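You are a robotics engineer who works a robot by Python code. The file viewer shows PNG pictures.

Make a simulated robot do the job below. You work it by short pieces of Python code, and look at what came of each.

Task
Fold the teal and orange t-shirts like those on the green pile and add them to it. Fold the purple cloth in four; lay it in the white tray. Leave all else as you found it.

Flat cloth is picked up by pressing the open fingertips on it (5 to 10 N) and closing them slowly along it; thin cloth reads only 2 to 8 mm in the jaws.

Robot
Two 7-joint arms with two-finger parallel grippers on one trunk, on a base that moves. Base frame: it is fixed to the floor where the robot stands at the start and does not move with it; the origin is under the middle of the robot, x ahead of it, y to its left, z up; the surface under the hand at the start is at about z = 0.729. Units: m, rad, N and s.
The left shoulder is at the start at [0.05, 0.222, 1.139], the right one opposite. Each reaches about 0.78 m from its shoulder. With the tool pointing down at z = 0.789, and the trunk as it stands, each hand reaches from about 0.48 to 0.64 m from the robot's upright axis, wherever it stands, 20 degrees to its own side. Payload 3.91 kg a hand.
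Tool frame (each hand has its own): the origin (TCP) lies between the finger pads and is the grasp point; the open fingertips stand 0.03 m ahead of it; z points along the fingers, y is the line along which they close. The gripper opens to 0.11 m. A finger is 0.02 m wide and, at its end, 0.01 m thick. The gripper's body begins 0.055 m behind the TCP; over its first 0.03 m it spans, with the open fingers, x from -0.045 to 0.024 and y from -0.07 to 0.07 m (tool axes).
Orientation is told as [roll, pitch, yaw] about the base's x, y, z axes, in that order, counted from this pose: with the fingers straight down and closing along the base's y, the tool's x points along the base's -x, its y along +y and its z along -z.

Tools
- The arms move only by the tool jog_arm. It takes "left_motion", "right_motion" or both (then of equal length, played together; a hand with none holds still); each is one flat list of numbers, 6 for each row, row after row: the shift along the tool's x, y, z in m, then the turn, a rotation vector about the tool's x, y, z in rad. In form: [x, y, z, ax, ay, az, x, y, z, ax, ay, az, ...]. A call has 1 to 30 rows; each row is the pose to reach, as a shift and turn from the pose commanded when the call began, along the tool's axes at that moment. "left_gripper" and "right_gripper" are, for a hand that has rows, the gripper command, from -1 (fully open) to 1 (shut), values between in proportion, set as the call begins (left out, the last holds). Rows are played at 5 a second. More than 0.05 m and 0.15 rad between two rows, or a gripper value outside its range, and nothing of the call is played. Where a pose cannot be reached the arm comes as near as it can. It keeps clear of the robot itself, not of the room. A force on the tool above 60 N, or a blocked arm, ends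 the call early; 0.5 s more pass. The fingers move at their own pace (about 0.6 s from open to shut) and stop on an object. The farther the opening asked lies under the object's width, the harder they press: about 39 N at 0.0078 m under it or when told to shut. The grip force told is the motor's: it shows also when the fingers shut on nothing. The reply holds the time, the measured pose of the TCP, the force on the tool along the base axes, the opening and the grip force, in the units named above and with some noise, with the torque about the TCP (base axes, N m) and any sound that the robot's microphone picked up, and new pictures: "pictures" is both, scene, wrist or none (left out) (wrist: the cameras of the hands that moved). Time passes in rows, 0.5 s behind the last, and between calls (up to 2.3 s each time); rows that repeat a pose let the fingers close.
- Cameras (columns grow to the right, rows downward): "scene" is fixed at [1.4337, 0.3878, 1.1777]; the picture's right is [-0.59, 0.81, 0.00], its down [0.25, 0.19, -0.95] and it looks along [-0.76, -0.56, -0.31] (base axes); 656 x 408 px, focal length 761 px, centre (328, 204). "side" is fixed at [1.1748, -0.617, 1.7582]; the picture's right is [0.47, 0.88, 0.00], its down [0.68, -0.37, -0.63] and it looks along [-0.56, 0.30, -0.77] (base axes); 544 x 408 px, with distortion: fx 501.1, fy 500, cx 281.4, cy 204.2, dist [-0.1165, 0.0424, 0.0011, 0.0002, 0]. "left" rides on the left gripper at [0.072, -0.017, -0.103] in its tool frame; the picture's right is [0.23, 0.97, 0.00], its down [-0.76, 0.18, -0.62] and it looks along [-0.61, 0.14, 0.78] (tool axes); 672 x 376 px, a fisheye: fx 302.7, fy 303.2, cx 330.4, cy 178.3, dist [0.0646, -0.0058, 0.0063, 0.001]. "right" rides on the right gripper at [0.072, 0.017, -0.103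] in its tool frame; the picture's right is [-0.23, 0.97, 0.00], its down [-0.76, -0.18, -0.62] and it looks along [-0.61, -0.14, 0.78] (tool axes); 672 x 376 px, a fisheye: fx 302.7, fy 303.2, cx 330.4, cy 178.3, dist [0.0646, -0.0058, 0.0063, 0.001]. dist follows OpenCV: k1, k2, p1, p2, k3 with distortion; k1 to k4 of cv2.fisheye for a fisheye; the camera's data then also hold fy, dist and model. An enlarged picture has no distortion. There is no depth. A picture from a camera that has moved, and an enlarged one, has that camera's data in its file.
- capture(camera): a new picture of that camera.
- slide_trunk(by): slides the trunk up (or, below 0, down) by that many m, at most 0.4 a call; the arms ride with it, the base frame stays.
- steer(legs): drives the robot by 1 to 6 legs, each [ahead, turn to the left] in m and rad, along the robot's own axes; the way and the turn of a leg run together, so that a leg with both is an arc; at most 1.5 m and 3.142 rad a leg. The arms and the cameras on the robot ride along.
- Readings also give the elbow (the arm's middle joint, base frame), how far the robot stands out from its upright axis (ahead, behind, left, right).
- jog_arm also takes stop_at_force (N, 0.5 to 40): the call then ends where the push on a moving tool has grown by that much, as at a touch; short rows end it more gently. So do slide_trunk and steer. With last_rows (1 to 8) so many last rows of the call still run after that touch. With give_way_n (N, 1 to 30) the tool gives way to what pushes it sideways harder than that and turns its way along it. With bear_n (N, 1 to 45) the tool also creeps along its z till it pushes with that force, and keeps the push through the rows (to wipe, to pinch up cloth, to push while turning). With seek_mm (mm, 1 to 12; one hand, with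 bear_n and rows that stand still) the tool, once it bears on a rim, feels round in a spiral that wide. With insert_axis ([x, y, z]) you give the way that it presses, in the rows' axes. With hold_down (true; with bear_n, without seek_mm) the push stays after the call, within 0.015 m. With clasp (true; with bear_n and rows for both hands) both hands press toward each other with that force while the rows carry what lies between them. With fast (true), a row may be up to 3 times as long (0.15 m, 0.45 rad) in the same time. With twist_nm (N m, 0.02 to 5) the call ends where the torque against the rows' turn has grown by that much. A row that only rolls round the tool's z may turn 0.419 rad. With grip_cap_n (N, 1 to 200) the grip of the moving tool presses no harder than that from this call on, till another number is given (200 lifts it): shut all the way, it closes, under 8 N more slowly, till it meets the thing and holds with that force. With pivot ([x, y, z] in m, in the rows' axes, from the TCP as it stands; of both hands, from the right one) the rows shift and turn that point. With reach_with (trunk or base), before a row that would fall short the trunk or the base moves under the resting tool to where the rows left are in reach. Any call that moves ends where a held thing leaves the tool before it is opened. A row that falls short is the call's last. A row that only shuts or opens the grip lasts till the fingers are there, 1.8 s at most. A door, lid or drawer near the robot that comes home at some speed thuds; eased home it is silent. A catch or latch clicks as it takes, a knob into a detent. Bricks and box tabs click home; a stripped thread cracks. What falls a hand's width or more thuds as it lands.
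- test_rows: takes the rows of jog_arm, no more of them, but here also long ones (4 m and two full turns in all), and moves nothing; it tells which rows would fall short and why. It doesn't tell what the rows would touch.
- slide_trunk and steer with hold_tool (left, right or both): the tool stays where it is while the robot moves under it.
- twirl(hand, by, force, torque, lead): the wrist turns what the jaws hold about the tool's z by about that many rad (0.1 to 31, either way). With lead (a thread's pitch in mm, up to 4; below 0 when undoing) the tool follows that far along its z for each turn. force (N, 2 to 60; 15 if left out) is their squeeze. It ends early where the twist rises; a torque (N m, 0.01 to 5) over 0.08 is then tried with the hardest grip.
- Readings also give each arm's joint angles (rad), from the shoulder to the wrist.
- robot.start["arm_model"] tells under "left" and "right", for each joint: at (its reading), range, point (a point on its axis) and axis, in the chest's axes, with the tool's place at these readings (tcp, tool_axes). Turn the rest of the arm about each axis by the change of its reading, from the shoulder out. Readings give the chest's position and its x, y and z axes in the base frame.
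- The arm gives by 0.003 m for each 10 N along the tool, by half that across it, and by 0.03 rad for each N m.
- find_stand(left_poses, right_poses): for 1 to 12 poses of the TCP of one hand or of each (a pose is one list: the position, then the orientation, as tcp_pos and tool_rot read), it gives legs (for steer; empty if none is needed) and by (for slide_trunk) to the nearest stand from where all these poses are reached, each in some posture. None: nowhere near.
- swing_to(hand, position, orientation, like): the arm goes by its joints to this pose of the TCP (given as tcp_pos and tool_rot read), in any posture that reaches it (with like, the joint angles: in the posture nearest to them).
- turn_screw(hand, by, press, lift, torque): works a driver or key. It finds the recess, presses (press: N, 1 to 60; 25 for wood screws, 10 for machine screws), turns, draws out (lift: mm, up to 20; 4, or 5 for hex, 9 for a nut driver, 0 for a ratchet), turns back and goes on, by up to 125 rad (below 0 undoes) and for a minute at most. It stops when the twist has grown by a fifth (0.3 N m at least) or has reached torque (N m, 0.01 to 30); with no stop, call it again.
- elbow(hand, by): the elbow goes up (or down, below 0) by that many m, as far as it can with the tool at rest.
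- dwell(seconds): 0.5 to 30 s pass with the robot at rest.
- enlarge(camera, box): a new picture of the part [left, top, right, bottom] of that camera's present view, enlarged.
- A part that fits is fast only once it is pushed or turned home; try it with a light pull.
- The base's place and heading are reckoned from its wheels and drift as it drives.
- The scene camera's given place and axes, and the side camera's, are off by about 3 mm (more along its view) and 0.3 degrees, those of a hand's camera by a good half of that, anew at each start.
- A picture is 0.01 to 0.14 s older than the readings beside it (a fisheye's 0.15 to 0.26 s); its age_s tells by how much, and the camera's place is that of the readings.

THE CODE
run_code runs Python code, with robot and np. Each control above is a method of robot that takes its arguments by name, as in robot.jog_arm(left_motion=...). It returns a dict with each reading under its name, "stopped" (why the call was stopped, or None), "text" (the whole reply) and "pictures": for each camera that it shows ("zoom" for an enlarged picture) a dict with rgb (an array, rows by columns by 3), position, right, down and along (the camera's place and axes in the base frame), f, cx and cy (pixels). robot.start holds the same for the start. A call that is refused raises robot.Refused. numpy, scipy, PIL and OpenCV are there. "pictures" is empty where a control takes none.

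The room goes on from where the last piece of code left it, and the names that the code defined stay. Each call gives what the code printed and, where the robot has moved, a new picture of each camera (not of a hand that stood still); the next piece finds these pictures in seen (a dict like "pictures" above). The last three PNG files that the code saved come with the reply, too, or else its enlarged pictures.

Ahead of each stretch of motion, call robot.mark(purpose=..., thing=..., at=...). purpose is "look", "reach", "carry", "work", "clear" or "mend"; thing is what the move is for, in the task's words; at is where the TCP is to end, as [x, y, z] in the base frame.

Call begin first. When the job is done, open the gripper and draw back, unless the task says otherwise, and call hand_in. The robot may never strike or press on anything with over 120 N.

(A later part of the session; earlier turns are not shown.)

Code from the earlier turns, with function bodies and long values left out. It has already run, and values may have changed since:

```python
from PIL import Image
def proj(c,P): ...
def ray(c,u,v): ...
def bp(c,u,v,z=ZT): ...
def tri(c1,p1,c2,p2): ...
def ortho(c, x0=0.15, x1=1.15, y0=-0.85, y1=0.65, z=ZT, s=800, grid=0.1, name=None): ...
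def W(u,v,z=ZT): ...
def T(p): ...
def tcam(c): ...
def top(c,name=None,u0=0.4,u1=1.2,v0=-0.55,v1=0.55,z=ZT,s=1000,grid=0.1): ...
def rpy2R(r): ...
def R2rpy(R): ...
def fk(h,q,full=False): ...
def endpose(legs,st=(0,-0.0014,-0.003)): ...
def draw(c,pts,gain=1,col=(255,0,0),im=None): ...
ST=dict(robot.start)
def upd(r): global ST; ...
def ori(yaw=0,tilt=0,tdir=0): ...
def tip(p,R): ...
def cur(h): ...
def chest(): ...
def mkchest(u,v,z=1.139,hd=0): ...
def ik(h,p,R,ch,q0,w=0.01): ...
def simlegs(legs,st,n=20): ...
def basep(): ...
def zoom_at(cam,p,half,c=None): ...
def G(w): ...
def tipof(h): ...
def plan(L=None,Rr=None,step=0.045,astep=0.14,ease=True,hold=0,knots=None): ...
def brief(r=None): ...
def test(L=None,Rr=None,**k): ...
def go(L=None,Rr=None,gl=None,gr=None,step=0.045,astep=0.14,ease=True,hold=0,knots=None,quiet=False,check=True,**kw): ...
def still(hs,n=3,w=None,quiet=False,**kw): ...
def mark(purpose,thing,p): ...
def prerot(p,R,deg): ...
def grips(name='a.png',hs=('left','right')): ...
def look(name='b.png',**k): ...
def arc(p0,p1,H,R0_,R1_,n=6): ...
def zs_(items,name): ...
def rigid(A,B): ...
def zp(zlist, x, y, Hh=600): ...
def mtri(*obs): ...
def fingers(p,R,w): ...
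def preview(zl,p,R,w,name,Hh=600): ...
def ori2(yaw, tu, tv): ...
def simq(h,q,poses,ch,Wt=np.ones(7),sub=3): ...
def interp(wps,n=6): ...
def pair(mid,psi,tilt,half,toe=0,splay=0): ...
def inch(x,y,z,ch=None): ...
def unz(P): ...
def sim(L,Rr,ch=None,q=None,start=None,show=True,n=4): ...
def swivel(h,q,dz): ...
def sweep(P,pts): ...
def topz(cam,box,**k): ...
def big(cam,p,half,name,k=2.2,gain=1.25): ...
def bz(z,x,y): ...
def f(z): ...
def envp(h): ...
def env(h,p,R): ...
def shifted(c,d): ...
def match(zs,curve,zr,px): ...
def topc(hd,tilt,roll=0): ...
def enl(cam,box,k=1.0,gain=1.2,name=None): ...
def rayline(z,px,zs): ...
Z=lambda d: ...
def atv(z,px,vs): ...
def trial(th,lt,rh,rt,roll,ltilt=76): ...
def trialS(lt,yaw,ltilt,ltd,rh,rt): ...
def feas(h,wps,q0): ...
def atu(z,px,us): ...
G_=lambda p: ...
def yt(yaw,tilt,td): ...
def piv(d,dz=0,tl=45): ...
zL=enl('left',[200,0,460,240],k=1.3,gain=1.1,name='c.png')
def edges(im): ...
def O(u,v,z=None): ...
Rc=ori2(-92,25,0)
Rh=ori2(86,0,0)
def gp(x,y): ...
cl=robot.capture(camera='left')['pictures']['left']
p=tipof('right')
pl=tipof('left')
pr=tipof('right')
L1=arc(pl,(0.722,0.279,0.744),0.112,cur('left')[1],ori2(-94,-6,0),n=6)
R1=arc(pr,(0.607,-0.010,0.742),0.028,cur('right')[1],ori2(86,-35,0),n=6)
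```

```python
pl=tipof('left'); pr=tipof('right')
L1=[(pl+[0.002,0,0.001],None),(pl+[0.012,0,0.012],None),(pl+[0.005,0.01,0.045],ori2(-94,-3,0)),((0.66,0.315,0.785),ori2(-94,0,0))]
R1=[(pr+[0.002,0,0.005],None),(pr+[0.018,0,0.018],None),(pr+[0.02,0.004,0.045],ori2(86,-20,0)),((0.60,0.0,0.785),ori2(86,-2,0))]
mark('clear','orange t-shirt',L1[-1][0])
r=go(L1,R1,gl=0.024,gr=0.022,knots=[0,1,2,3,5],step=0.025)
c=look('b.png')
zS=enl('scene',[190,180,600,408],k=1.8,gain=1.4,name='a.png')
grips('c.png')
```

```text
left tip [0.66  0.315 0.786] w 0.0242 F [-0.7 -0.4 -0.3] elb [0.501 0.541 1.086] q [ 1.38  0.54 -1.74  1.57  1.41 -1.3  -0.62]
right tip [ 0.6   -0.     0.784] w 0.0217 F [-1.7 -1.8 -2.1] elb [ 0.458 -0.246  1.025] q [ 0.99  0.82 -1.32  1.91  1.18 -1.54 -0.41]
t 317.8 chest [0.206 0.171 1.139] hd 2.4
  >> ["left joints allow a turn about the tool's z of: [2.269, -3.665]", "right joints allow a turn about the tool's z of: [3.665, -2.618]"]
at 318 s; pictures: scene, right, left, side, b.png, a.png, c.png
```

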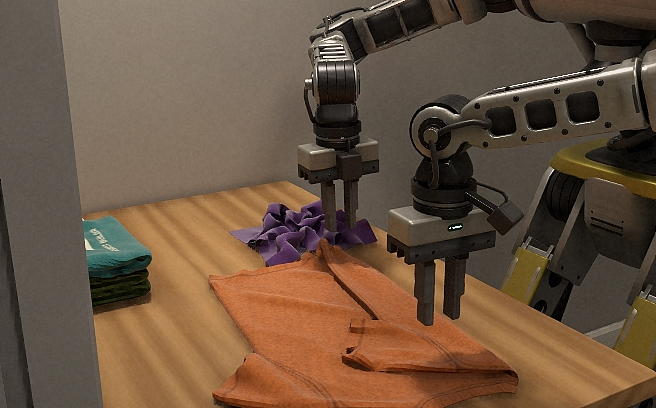

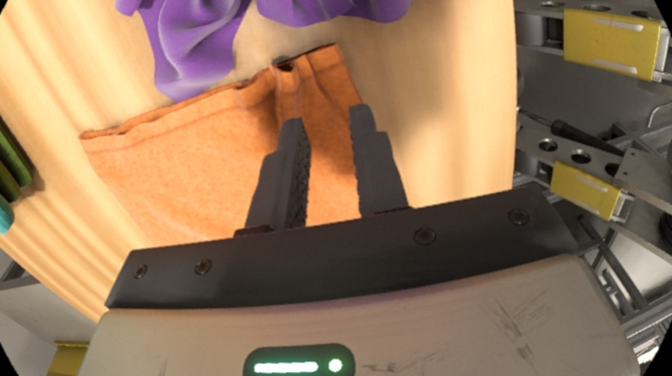

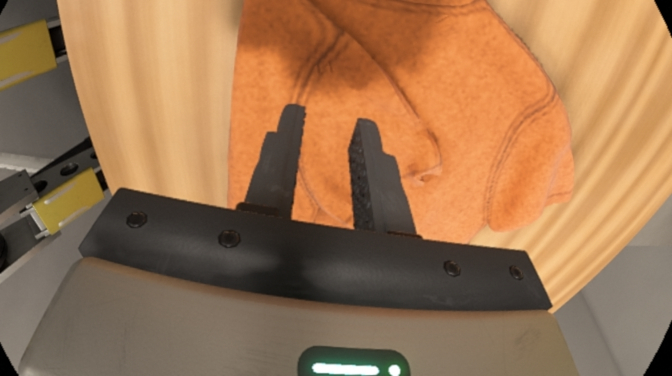

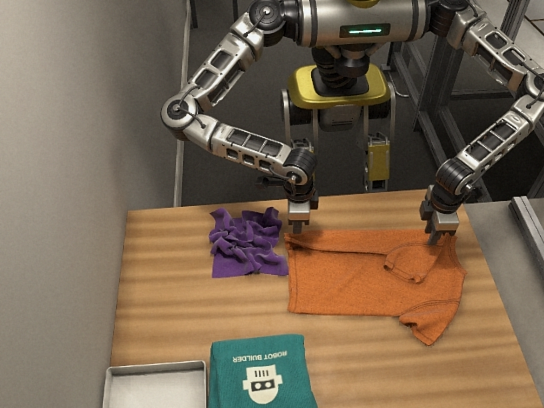

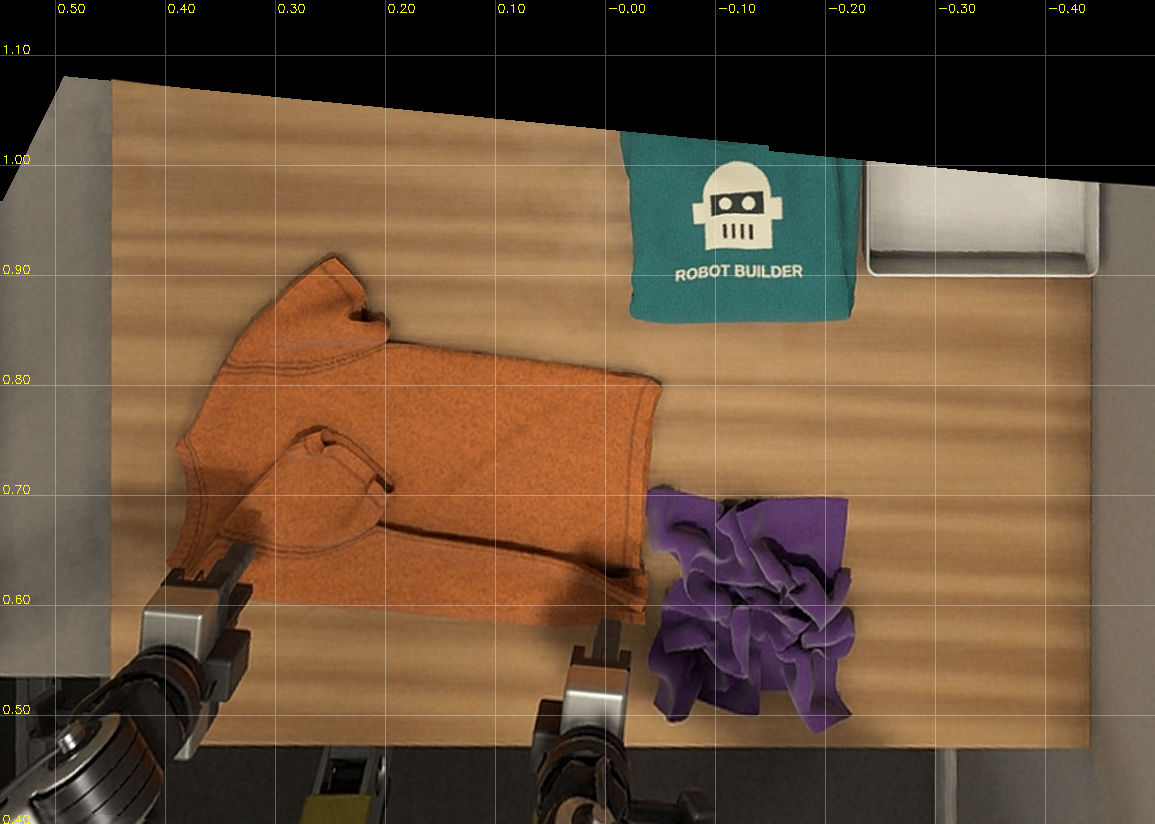

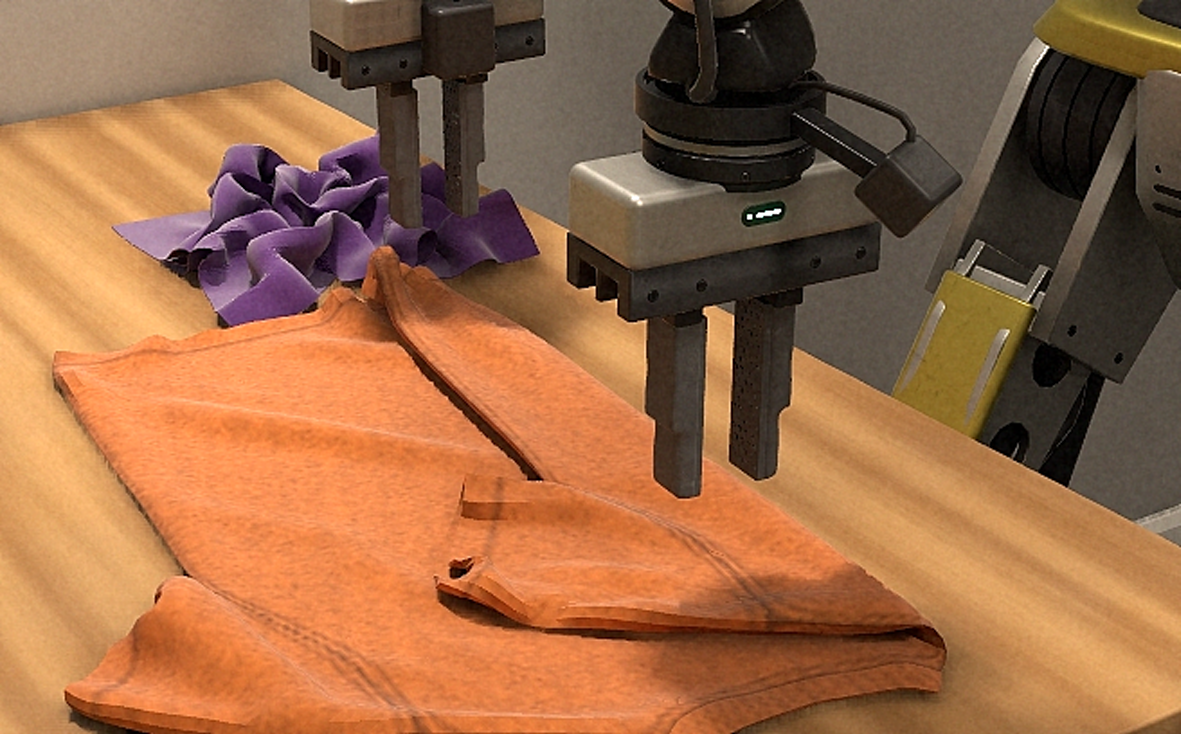

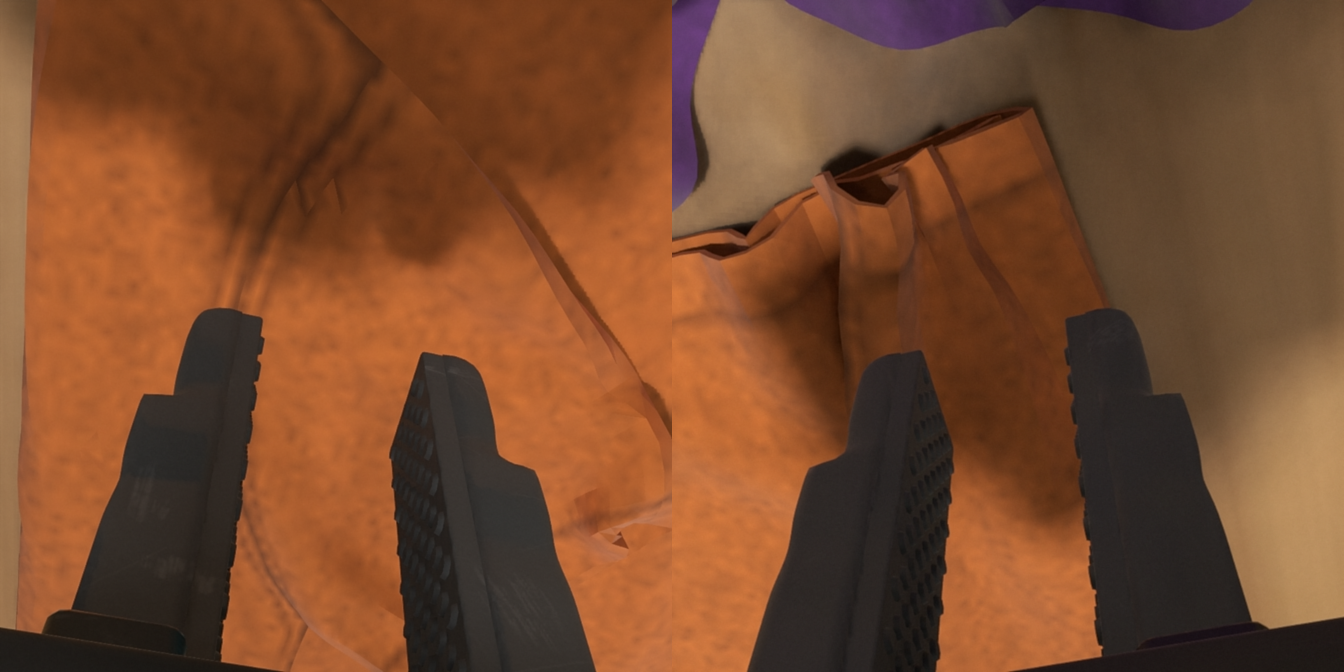

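```python
Ri=ori2(86,2.2,0)
mark('work','orange t-shirt',(0.594,-0.008,0.735))
r=go([((0.632,0.335,0.762),ori2(-94,0,0)),((0.628,0.337,0.741),ori2(-94,0,0))],[((0.594,-0.006,0.762),Ri),((0.594,-0.008,0.740),Ri)],gl=0.015,gr=0,step=0.02,quiet=True)
r=still(['left','right'],n=4,bear_n=7,quiet=True); print(tipof('left'),tipof('right'),T(ST['left_ft_force']),T(ST['right_ft_force']))
p=tipof('right'); p[2]+=0.001
r=go(None,[(p+[0.036,-0.002,0],None)],gr=0.078,step=0.018,ease=False,hold=1,bear_n=6)
zS=enl('scene',[190,180,600,408],k=1.8,gain=1.4,name='a.png')
grips('c.png',hs=('right',))
```

```text
[0.628 0.337 0.733] [ 0.594 -0.008  0.734] [-2.211  2.435 10.   ] [-2.551 -1.934  9.3  ]
left tip [0.629 0.337 0.733] w 0.0152 F [-2.1  2.3  9.5] elb [0.483 0.561 1.061] q [ 1.28  0.61 -1.8   1.64  1.28 -1.2  -0.57]
right tip [ 0.63  -0.009  0.733] w 0.0775 F [-1.2  0.   3.1] elb [ 0.455 -0.238  1.007] q [ 0.92  0.79 -1.35  1.76  1.05 -1.39 -0.49]
t 321.5 chest [0.205 0.171 1.139] hd 2.4
  >> ["right joints allow a turn about the tool's z of: [4.363, -2.618]"]
at 322 s; pictures: scene, right, left, side, a.png, c.png
```

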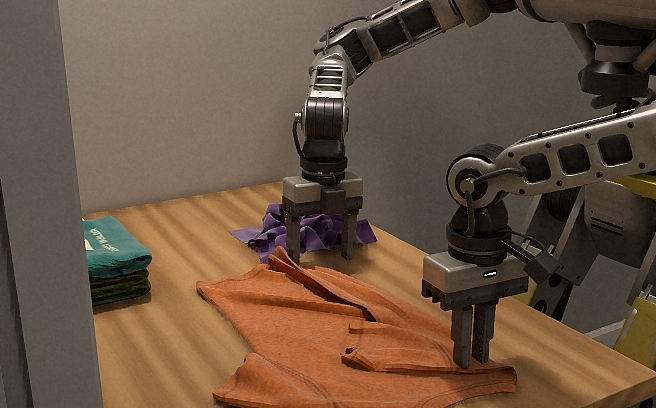

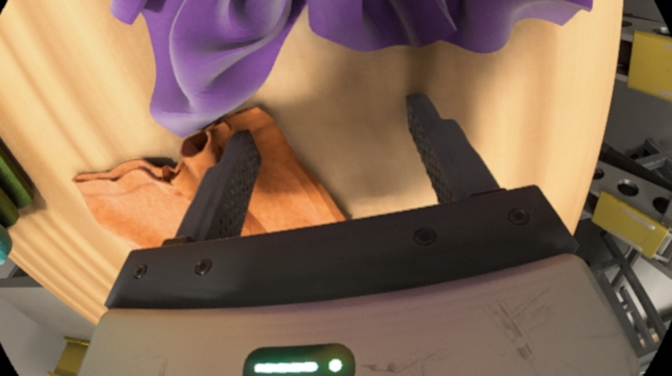

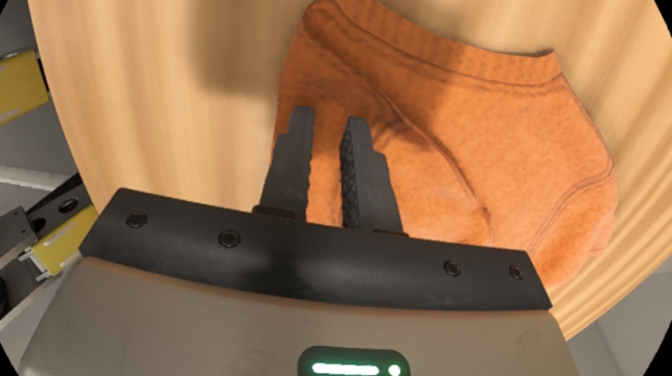

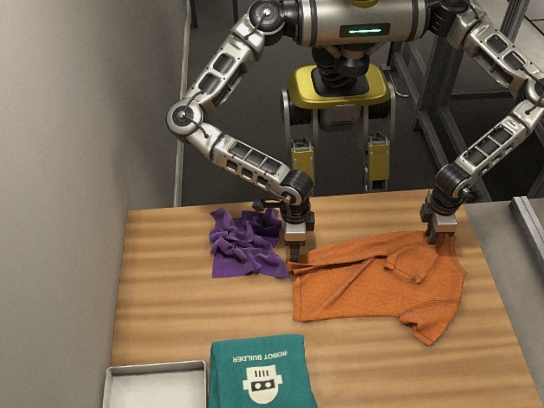

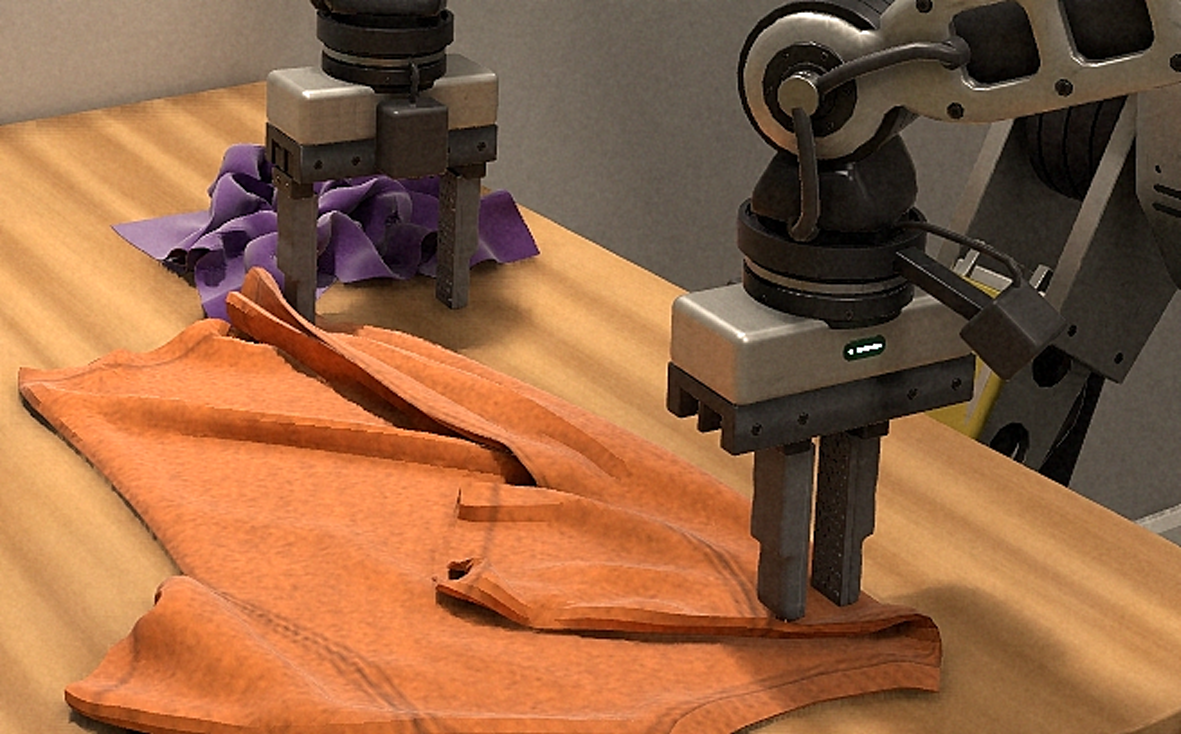

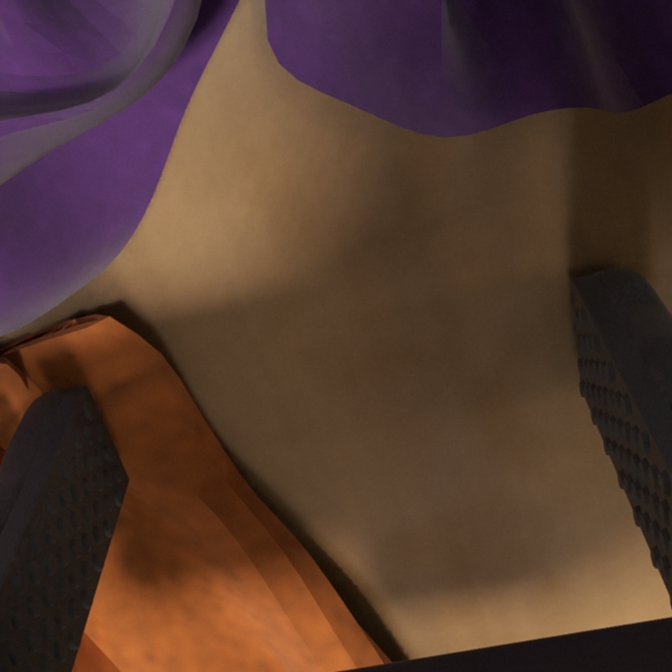

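```python
pl=tipof('left')+[0,0,0.002]; pr=tipof('right')+[0,0,0.0025]
Rs=ori2(86,-1.5,0)
L1=[(pl+[-0.002,0.002,0],None),(pl+[-0.012,0.006,0],None),(pl+[-0.06,0.019,0],ori2(-92,0,0)),(pl+[-0.103,0.03,0],ori2(-90,0,0))]
R1=[(pr+[-0.02,0.001,0],Rs),(pr+[-0.075,0.005,0],Rs),(pr+[-0.12,0.018,0],ori2(88,-1.5,0)),(pr+[-0.158,0.029,0],ori2(90,-1.5,0))]
sim(L1,R1,n=3)
mark('mend','orange t-shirt',R1[-1][0])
r=go(L1,R1,step=0.018,bear_n=7)
c=look('b.png')
zS=enl('scene',[240,180,656,408],k=1.8,gain=1.4,name='a.png')
grips('c.png')
```

```text
left elbow v 0.562..0.617 zmin 1.062 err 0.0000 0.000 end q [ 1.24  0.86 -1.87  2.06  1.1  -1.21 -0.29] elb [0.432 0.617 1.066]
right elbow v -0.261..-0.239 zmin 0.993 err 0.0000 0.000 end q [ 0.77  0.88 -1.46  2.25  0.88 -1.49 -0.16] elb [ 0.417 -0.26   0.993]
left tip [0.528 0.367 0.733] w 0.0152 F [ 1.5 -0.2  9.9] elb [0.431 0.617 1.062] q [ 1.22  0.86 -1.85  2.06  1.08 -1.21 -0.3 ]
right tip [0.475 0.019 0.735] w 0.0781 F [ 1.7 -2.2  5.9] elb [ 0.415 -0.26   0.991] q [ 0.75  0.88 -1.44  2.25  0.86 -1.49 -0.17]
t 324.2 chest [0.206 0.171 1.139] hd 2.4
  >> ["left joints allow a turn about the tool's z of: [2.967, -3.491]", "right joints allow a turn about the tool's z of: [3.84, -3.316]"]
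at 324 s; pictures: scene, right, left, side, b.png, a.png, c.png
```

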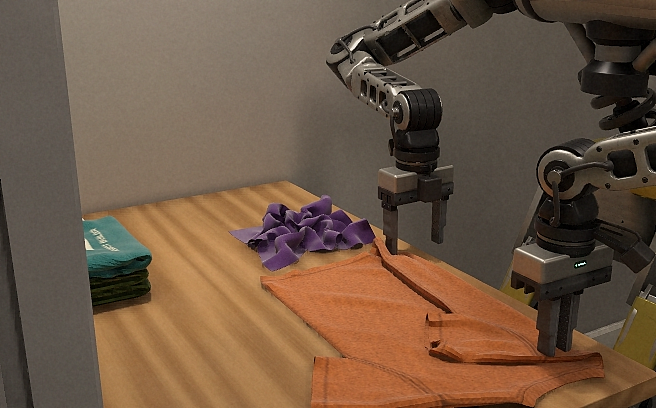

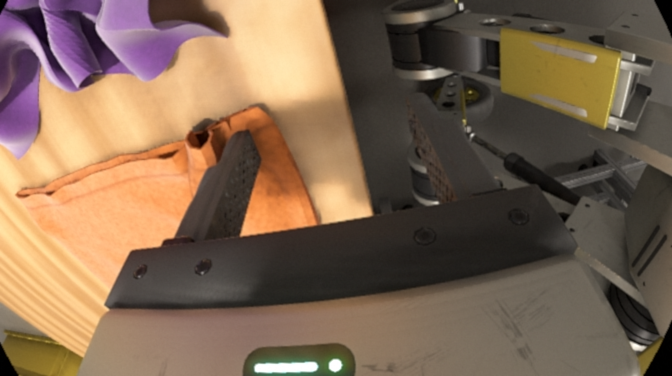

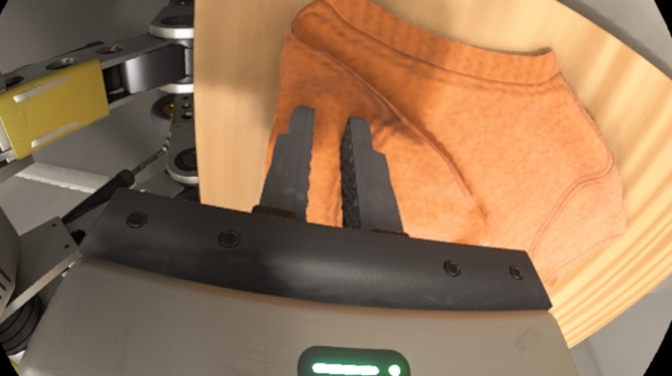

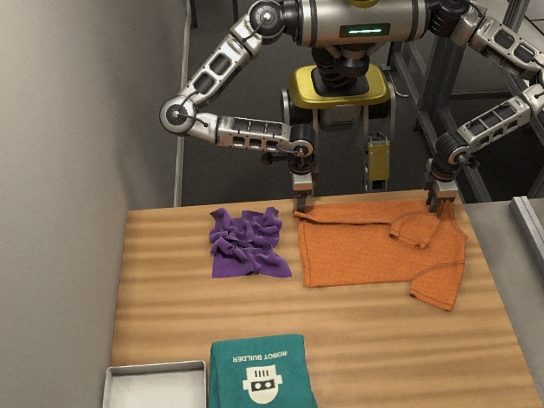

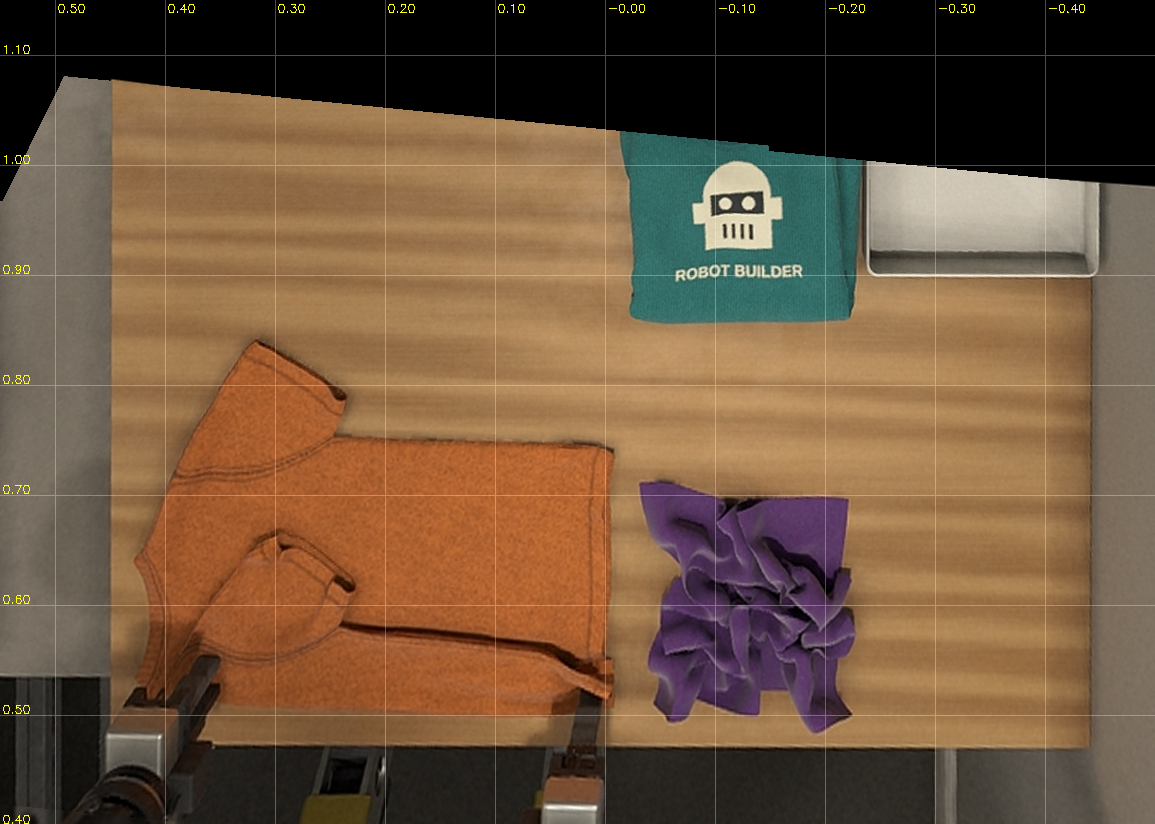

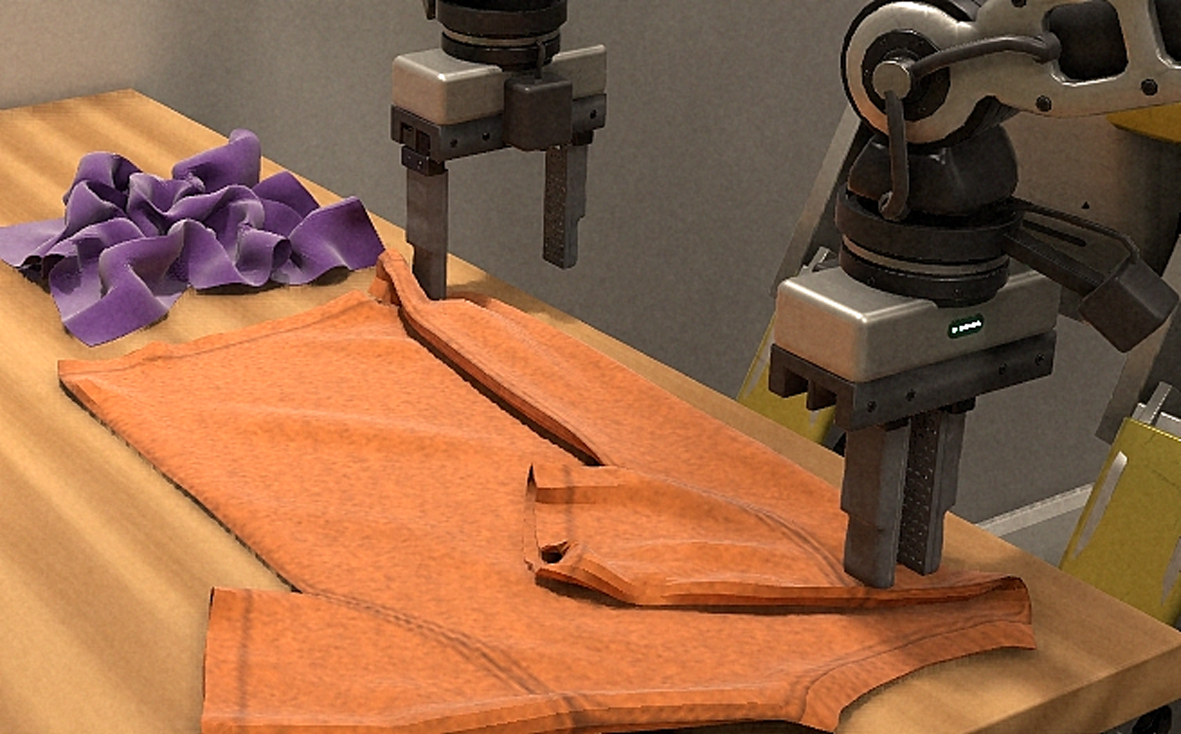

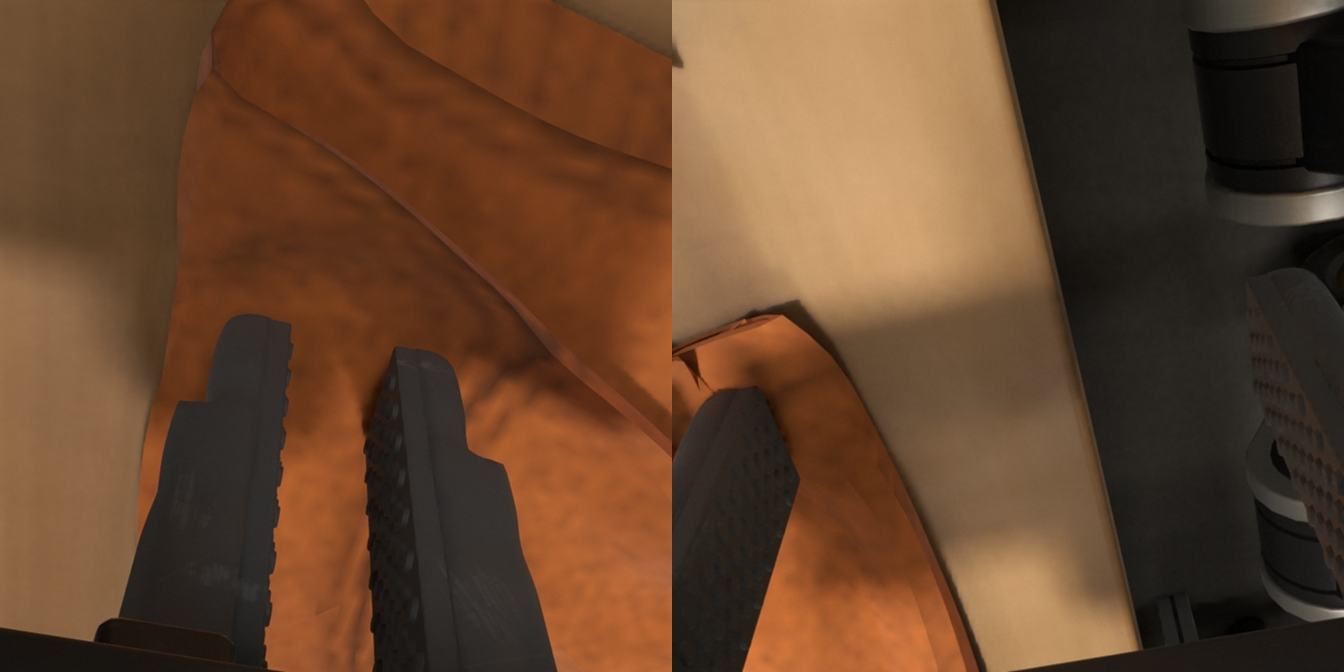

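```python
im=top(robot.enlarge(camera='side',box=[380,240,480,325])['pictures']['zoom'],None,u0=0.70,u1=0.87,v0=0.21,v1=0.41,z=0.733,s=4500,grid=0.02); Image.fromarray(im).save('a.png')
for p,R in [((0.808,0.322,0.731),ori(-120,0,0)),((0.80,0.325,0.731),ori(-120,0,0)),((0.808,0.322,0.731),ori(-120,12,60)),((0.808,0.322,0.731),ori(-120,20,60)),((0.79,0.33,0.731),ori(-120,0,0))]:
    print(p); test([((0.56,0.36,0.79),None),((p[0],p[1],0.77),R),(p,R)],None)
```

```text
(0.808, 0.322, 0.731)
{'left': 10} left hand would fall short: row 9, 10 (row 9: the arm is stretched; short by 0.007 m and 0.017 rad; the last pose is in reach with the trunk moved by -0.05 m; with reach_with the robot looks for a place from which the rows are in reach)
(0.8, 0.325, 0.731)
{'left': 10} left hand would fall short: row 10 (row 10: the arm is stretched; short by 0.008 m and 0.0 rad; the last pose is in reach with the trunk moved by -0.05 m; with reach_with the robot looks for a place from which the rows are in reach)
(0.808, 0.322, 0.731)
{'left': 10} every row is in reach
(0.808, 0.322, 0.731)
{'left': 10} every row is in reach
(0.79, 0.33, 0.731)
{'left': 9} every row is in reach
at 324 s; pictures: scene, side, a.png
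```

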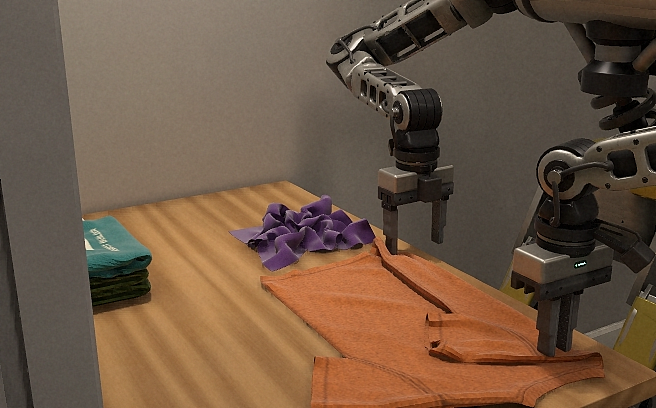

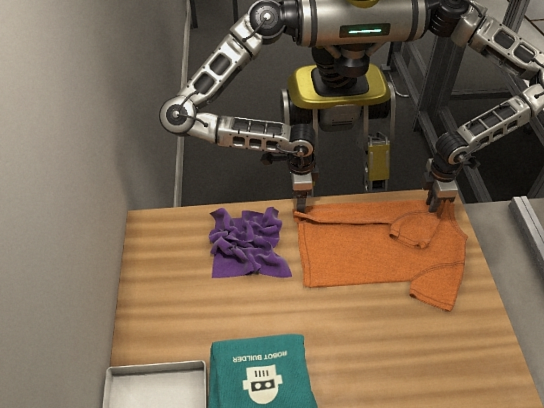

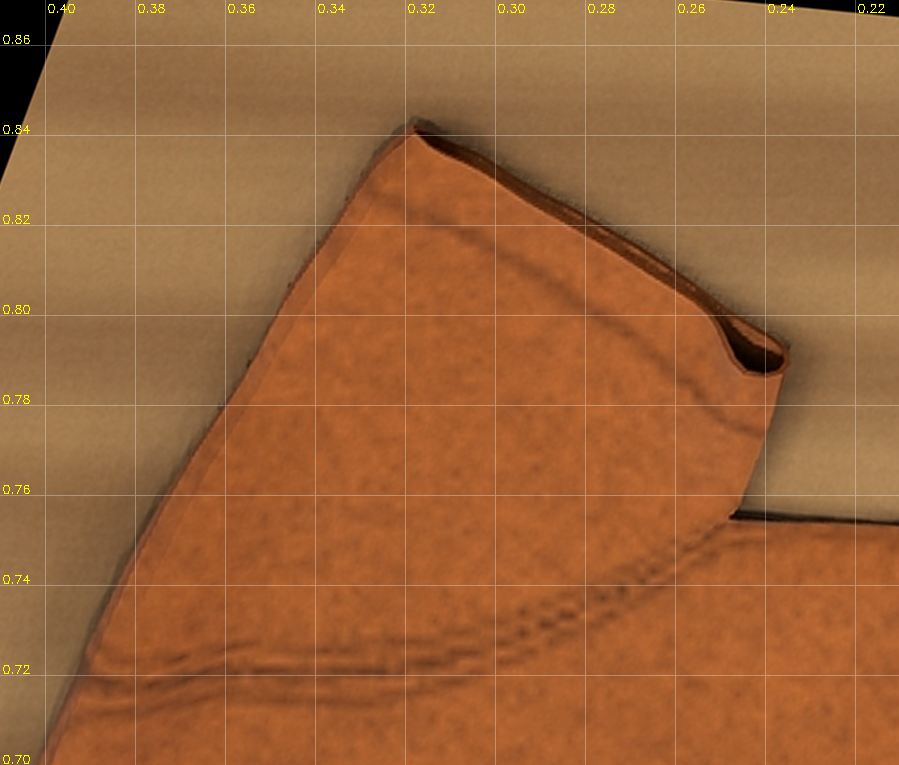

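```python
Rc=ori(-115,12,65); Ri=ori2(90,9,0)
pl=tipof('left'); pr=tipof('right')
L1=[(pl+[0.005,0,0.035],None),((0.68,0.345,0.79),ori(-105,6,65)),((0.80,0.328,0.765),Rc)]
R1=[(pr+[0.0,0,0.028],None),((0.505,0.016,0.762),ori2(90,6,0)),((0.5145,0.013,0.740),Ri)]
mark('reach','orange t-shirt',(0.805,0.327,0.731))
r=go([L1[0]],[R1[0]],step=0.03,ease=False,quiet=True)
r=go(L1[1:],R1[1:],gl=0.038,gr=0,knots=[0,1,2],step=0.045)
zL=enl('left',[230,20,430,220],k=1.0,gain=1.0); zR=enl('right',[230,20,430,220],k=1.0,gain=1.0)
i1=top(zL,None,u0=0.76,u1=0.86,v0=0.27,v1=0.38,z=0.733,s=6720,grid=0.02)
Image.fromarray(np.hstack([i1[:672],zR['im'][:len(i1)]])).save('c.png')
```

```text
left tip [0.8   0.328 0.765] w 0.0381 F [-1.7  3.7  0.6] elb [0.535 0.413 1.064] q [ 1.33  0.08 -1.71  0.65  1.34 -1.31 -1.41]
right tip [0.514 0.013 0.74 ] w 0.0 F [-0.4 -0.3  0.3] elb [ 0.414 -0.265  0.995] q [ 0.76  0.91 -1.44  2.25  0.71 -1.46 -0.17]
t 327.4 chest [0.206 0.171 1.139] hd 2.4
  >> ["left joints allow a turn about the tool's z of: [1.571, -4.363]", "right joints allow a turn about the tool's z of: [4.363, -3.491]"]
at 327 s; pictures: scene, right, left, side, c.png
```

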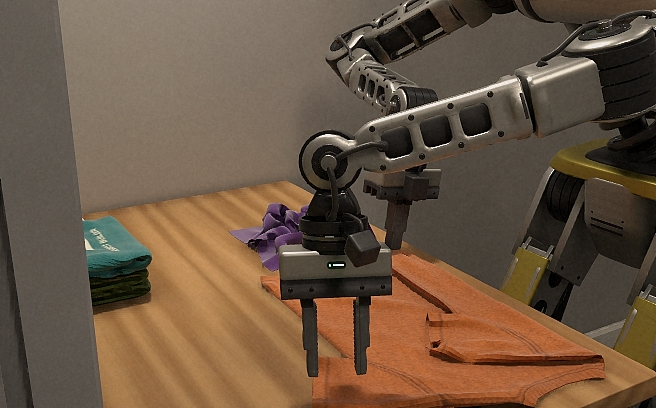

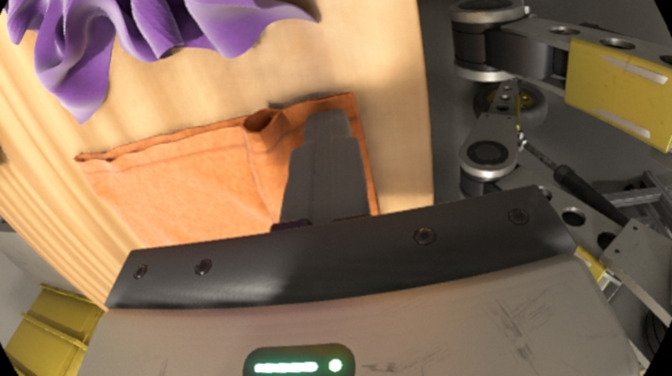

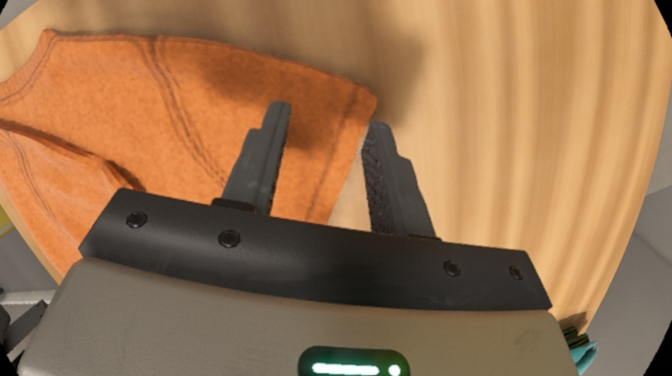

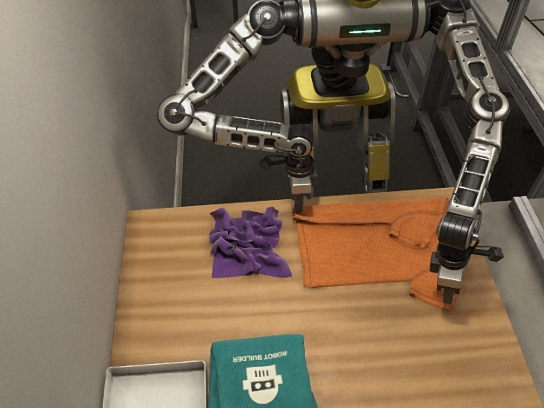

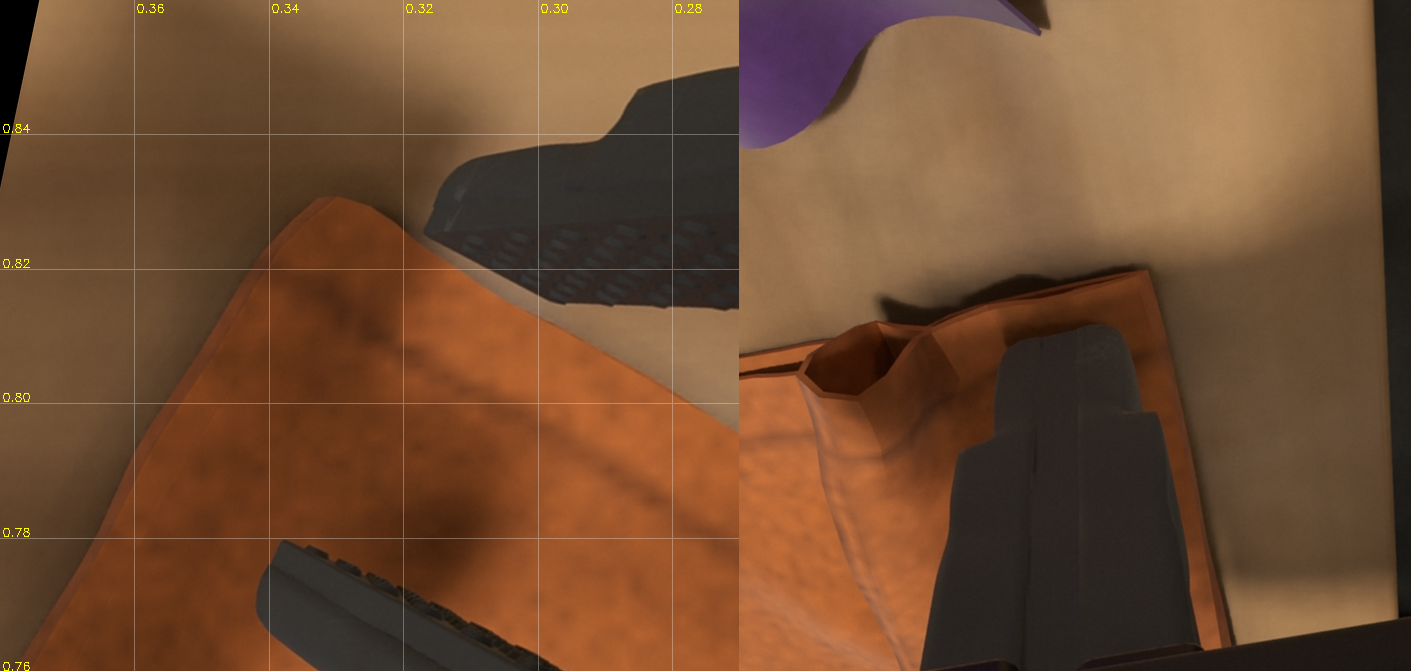

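```python
mark('work','orange t-shirt',(0.545,0.013,0.736))
r=still(['right'],n=3,bear_n=7,quiet=True); print(tipof('right'),T(ST['right_ft_force']))
p=tipof('right'); p[2]+=0.0015
r=go(None,[(p+[0.03,0,0.002],ori2(90,5,0))],gr=0.062,step=0.018,ease=False,hold=1,bear_n=7)
zS=enl('scene',[240,200,520,350],k=1.6,gain=1.4,name='a.png')
grips('c.png',hs=('right',))
```

```text
[0.515 0.013 0.734] [-0.654  0.268  3.3  ]
left tip [0.8   0.328 0.765] w 0.0381 F [-1.7  3.8  1. ] elb [0.535 0.413 1.064] q [ 1.33  0.09 -1.72  0.65  1.34 -1.3  -1.4 ]
right tip [0.546 0.013 0.737] w 0.062 F [-0.2 -1.7 -1.1] elb [ 0.429 -0.255  0.997] q [ 0.81  0.86 -1.4   2.11  0.86 -1.44 -0.28]
t 329.2 chest [0.206 0.171 1.138] hd 2.4
  >> ["right joints allow a turn about the tool's z of: [4.363, -3.142]"]
at 329 s; pictures: scene, right, side, a.png, c.png
```

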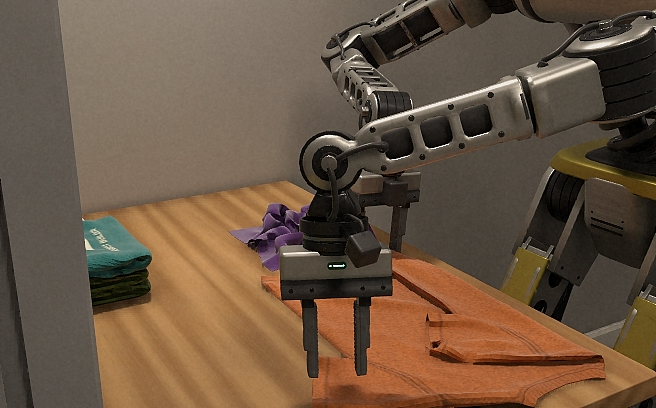

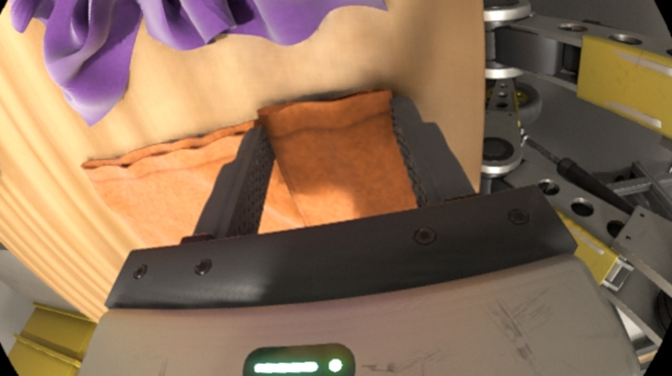

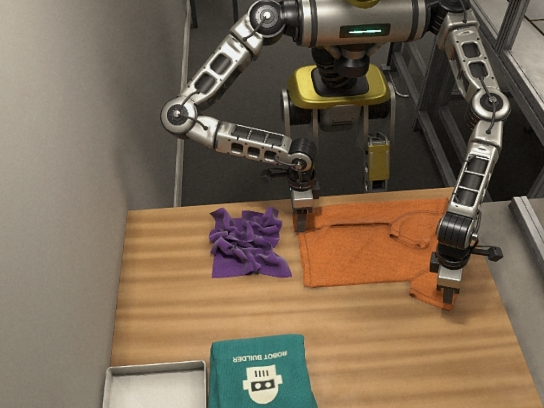

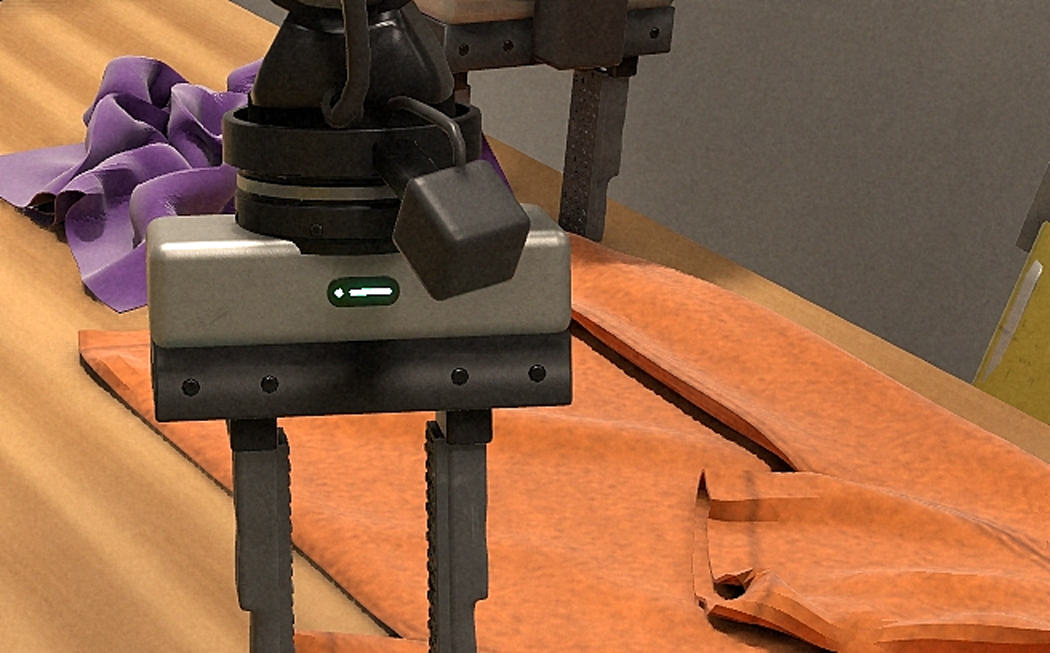

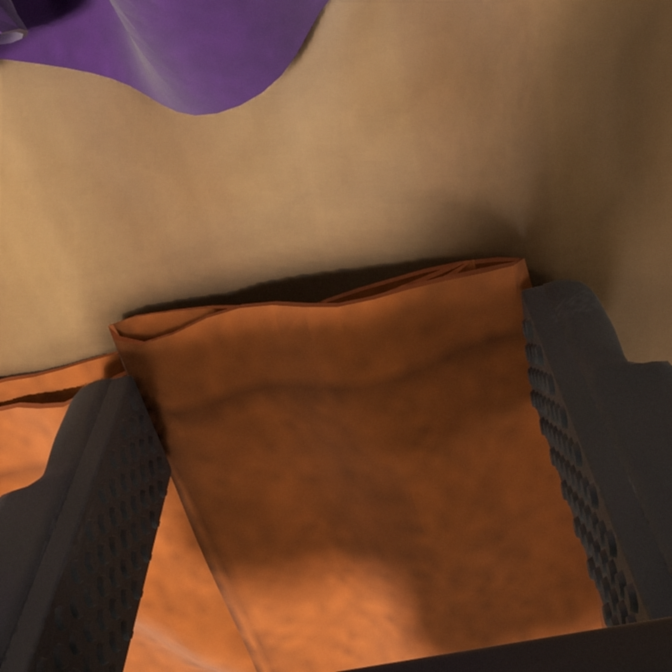

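```python
pr=tipof('right'); Rh=ori2(90,0,0)
mark('reach','orange t-shirt',(0.727,0.02,0.731))
r=go(None,[(pr+[0.003,0,0.025],None),((0.64,0.018,0.785),ori2(90,2,0)),((0.725,0.02,0.762),Rh)],gr=0.04)
c=look('b.png',u0=0.44,u1=0.9,v0=-0.1,v1=0.48,s=2000,grid=0.05)
zR=enl('right',[230,20,430,220],k=1.0,gain=1.0)
Image.fromarray(top(zR,None,u0=0.68,u1=0.78,v0=-0.03,v1=0.07,z=0.733,s=6000,grid=0.02)).save('c.png')
```

```text
left tip [0.8   0.328 0.765] w 0.0381 F [-1.7  4.   0.7] elb [0.535 0.413 1.064] q [ 1.33  0.09 -1.72  0.65  1.34 -1.3  -1.4 ]
right tip [0.724 0.02  0.762] w 0.04 F [-1.4 -0.2 -1.2] elb [ 0.508 -0.17   1.014] q [ 1.06  0.52 -1.26  1.31  1.15 -1.49 -0.8 ]
t 330.9 chest [0.206 0.171 1.139] hd 2.4
  >> ["right joints allow a turn about the tool's z of: [4.712, -2.269]"]
at 331 s; pictures: scene, right, side, b.png, c.png
```

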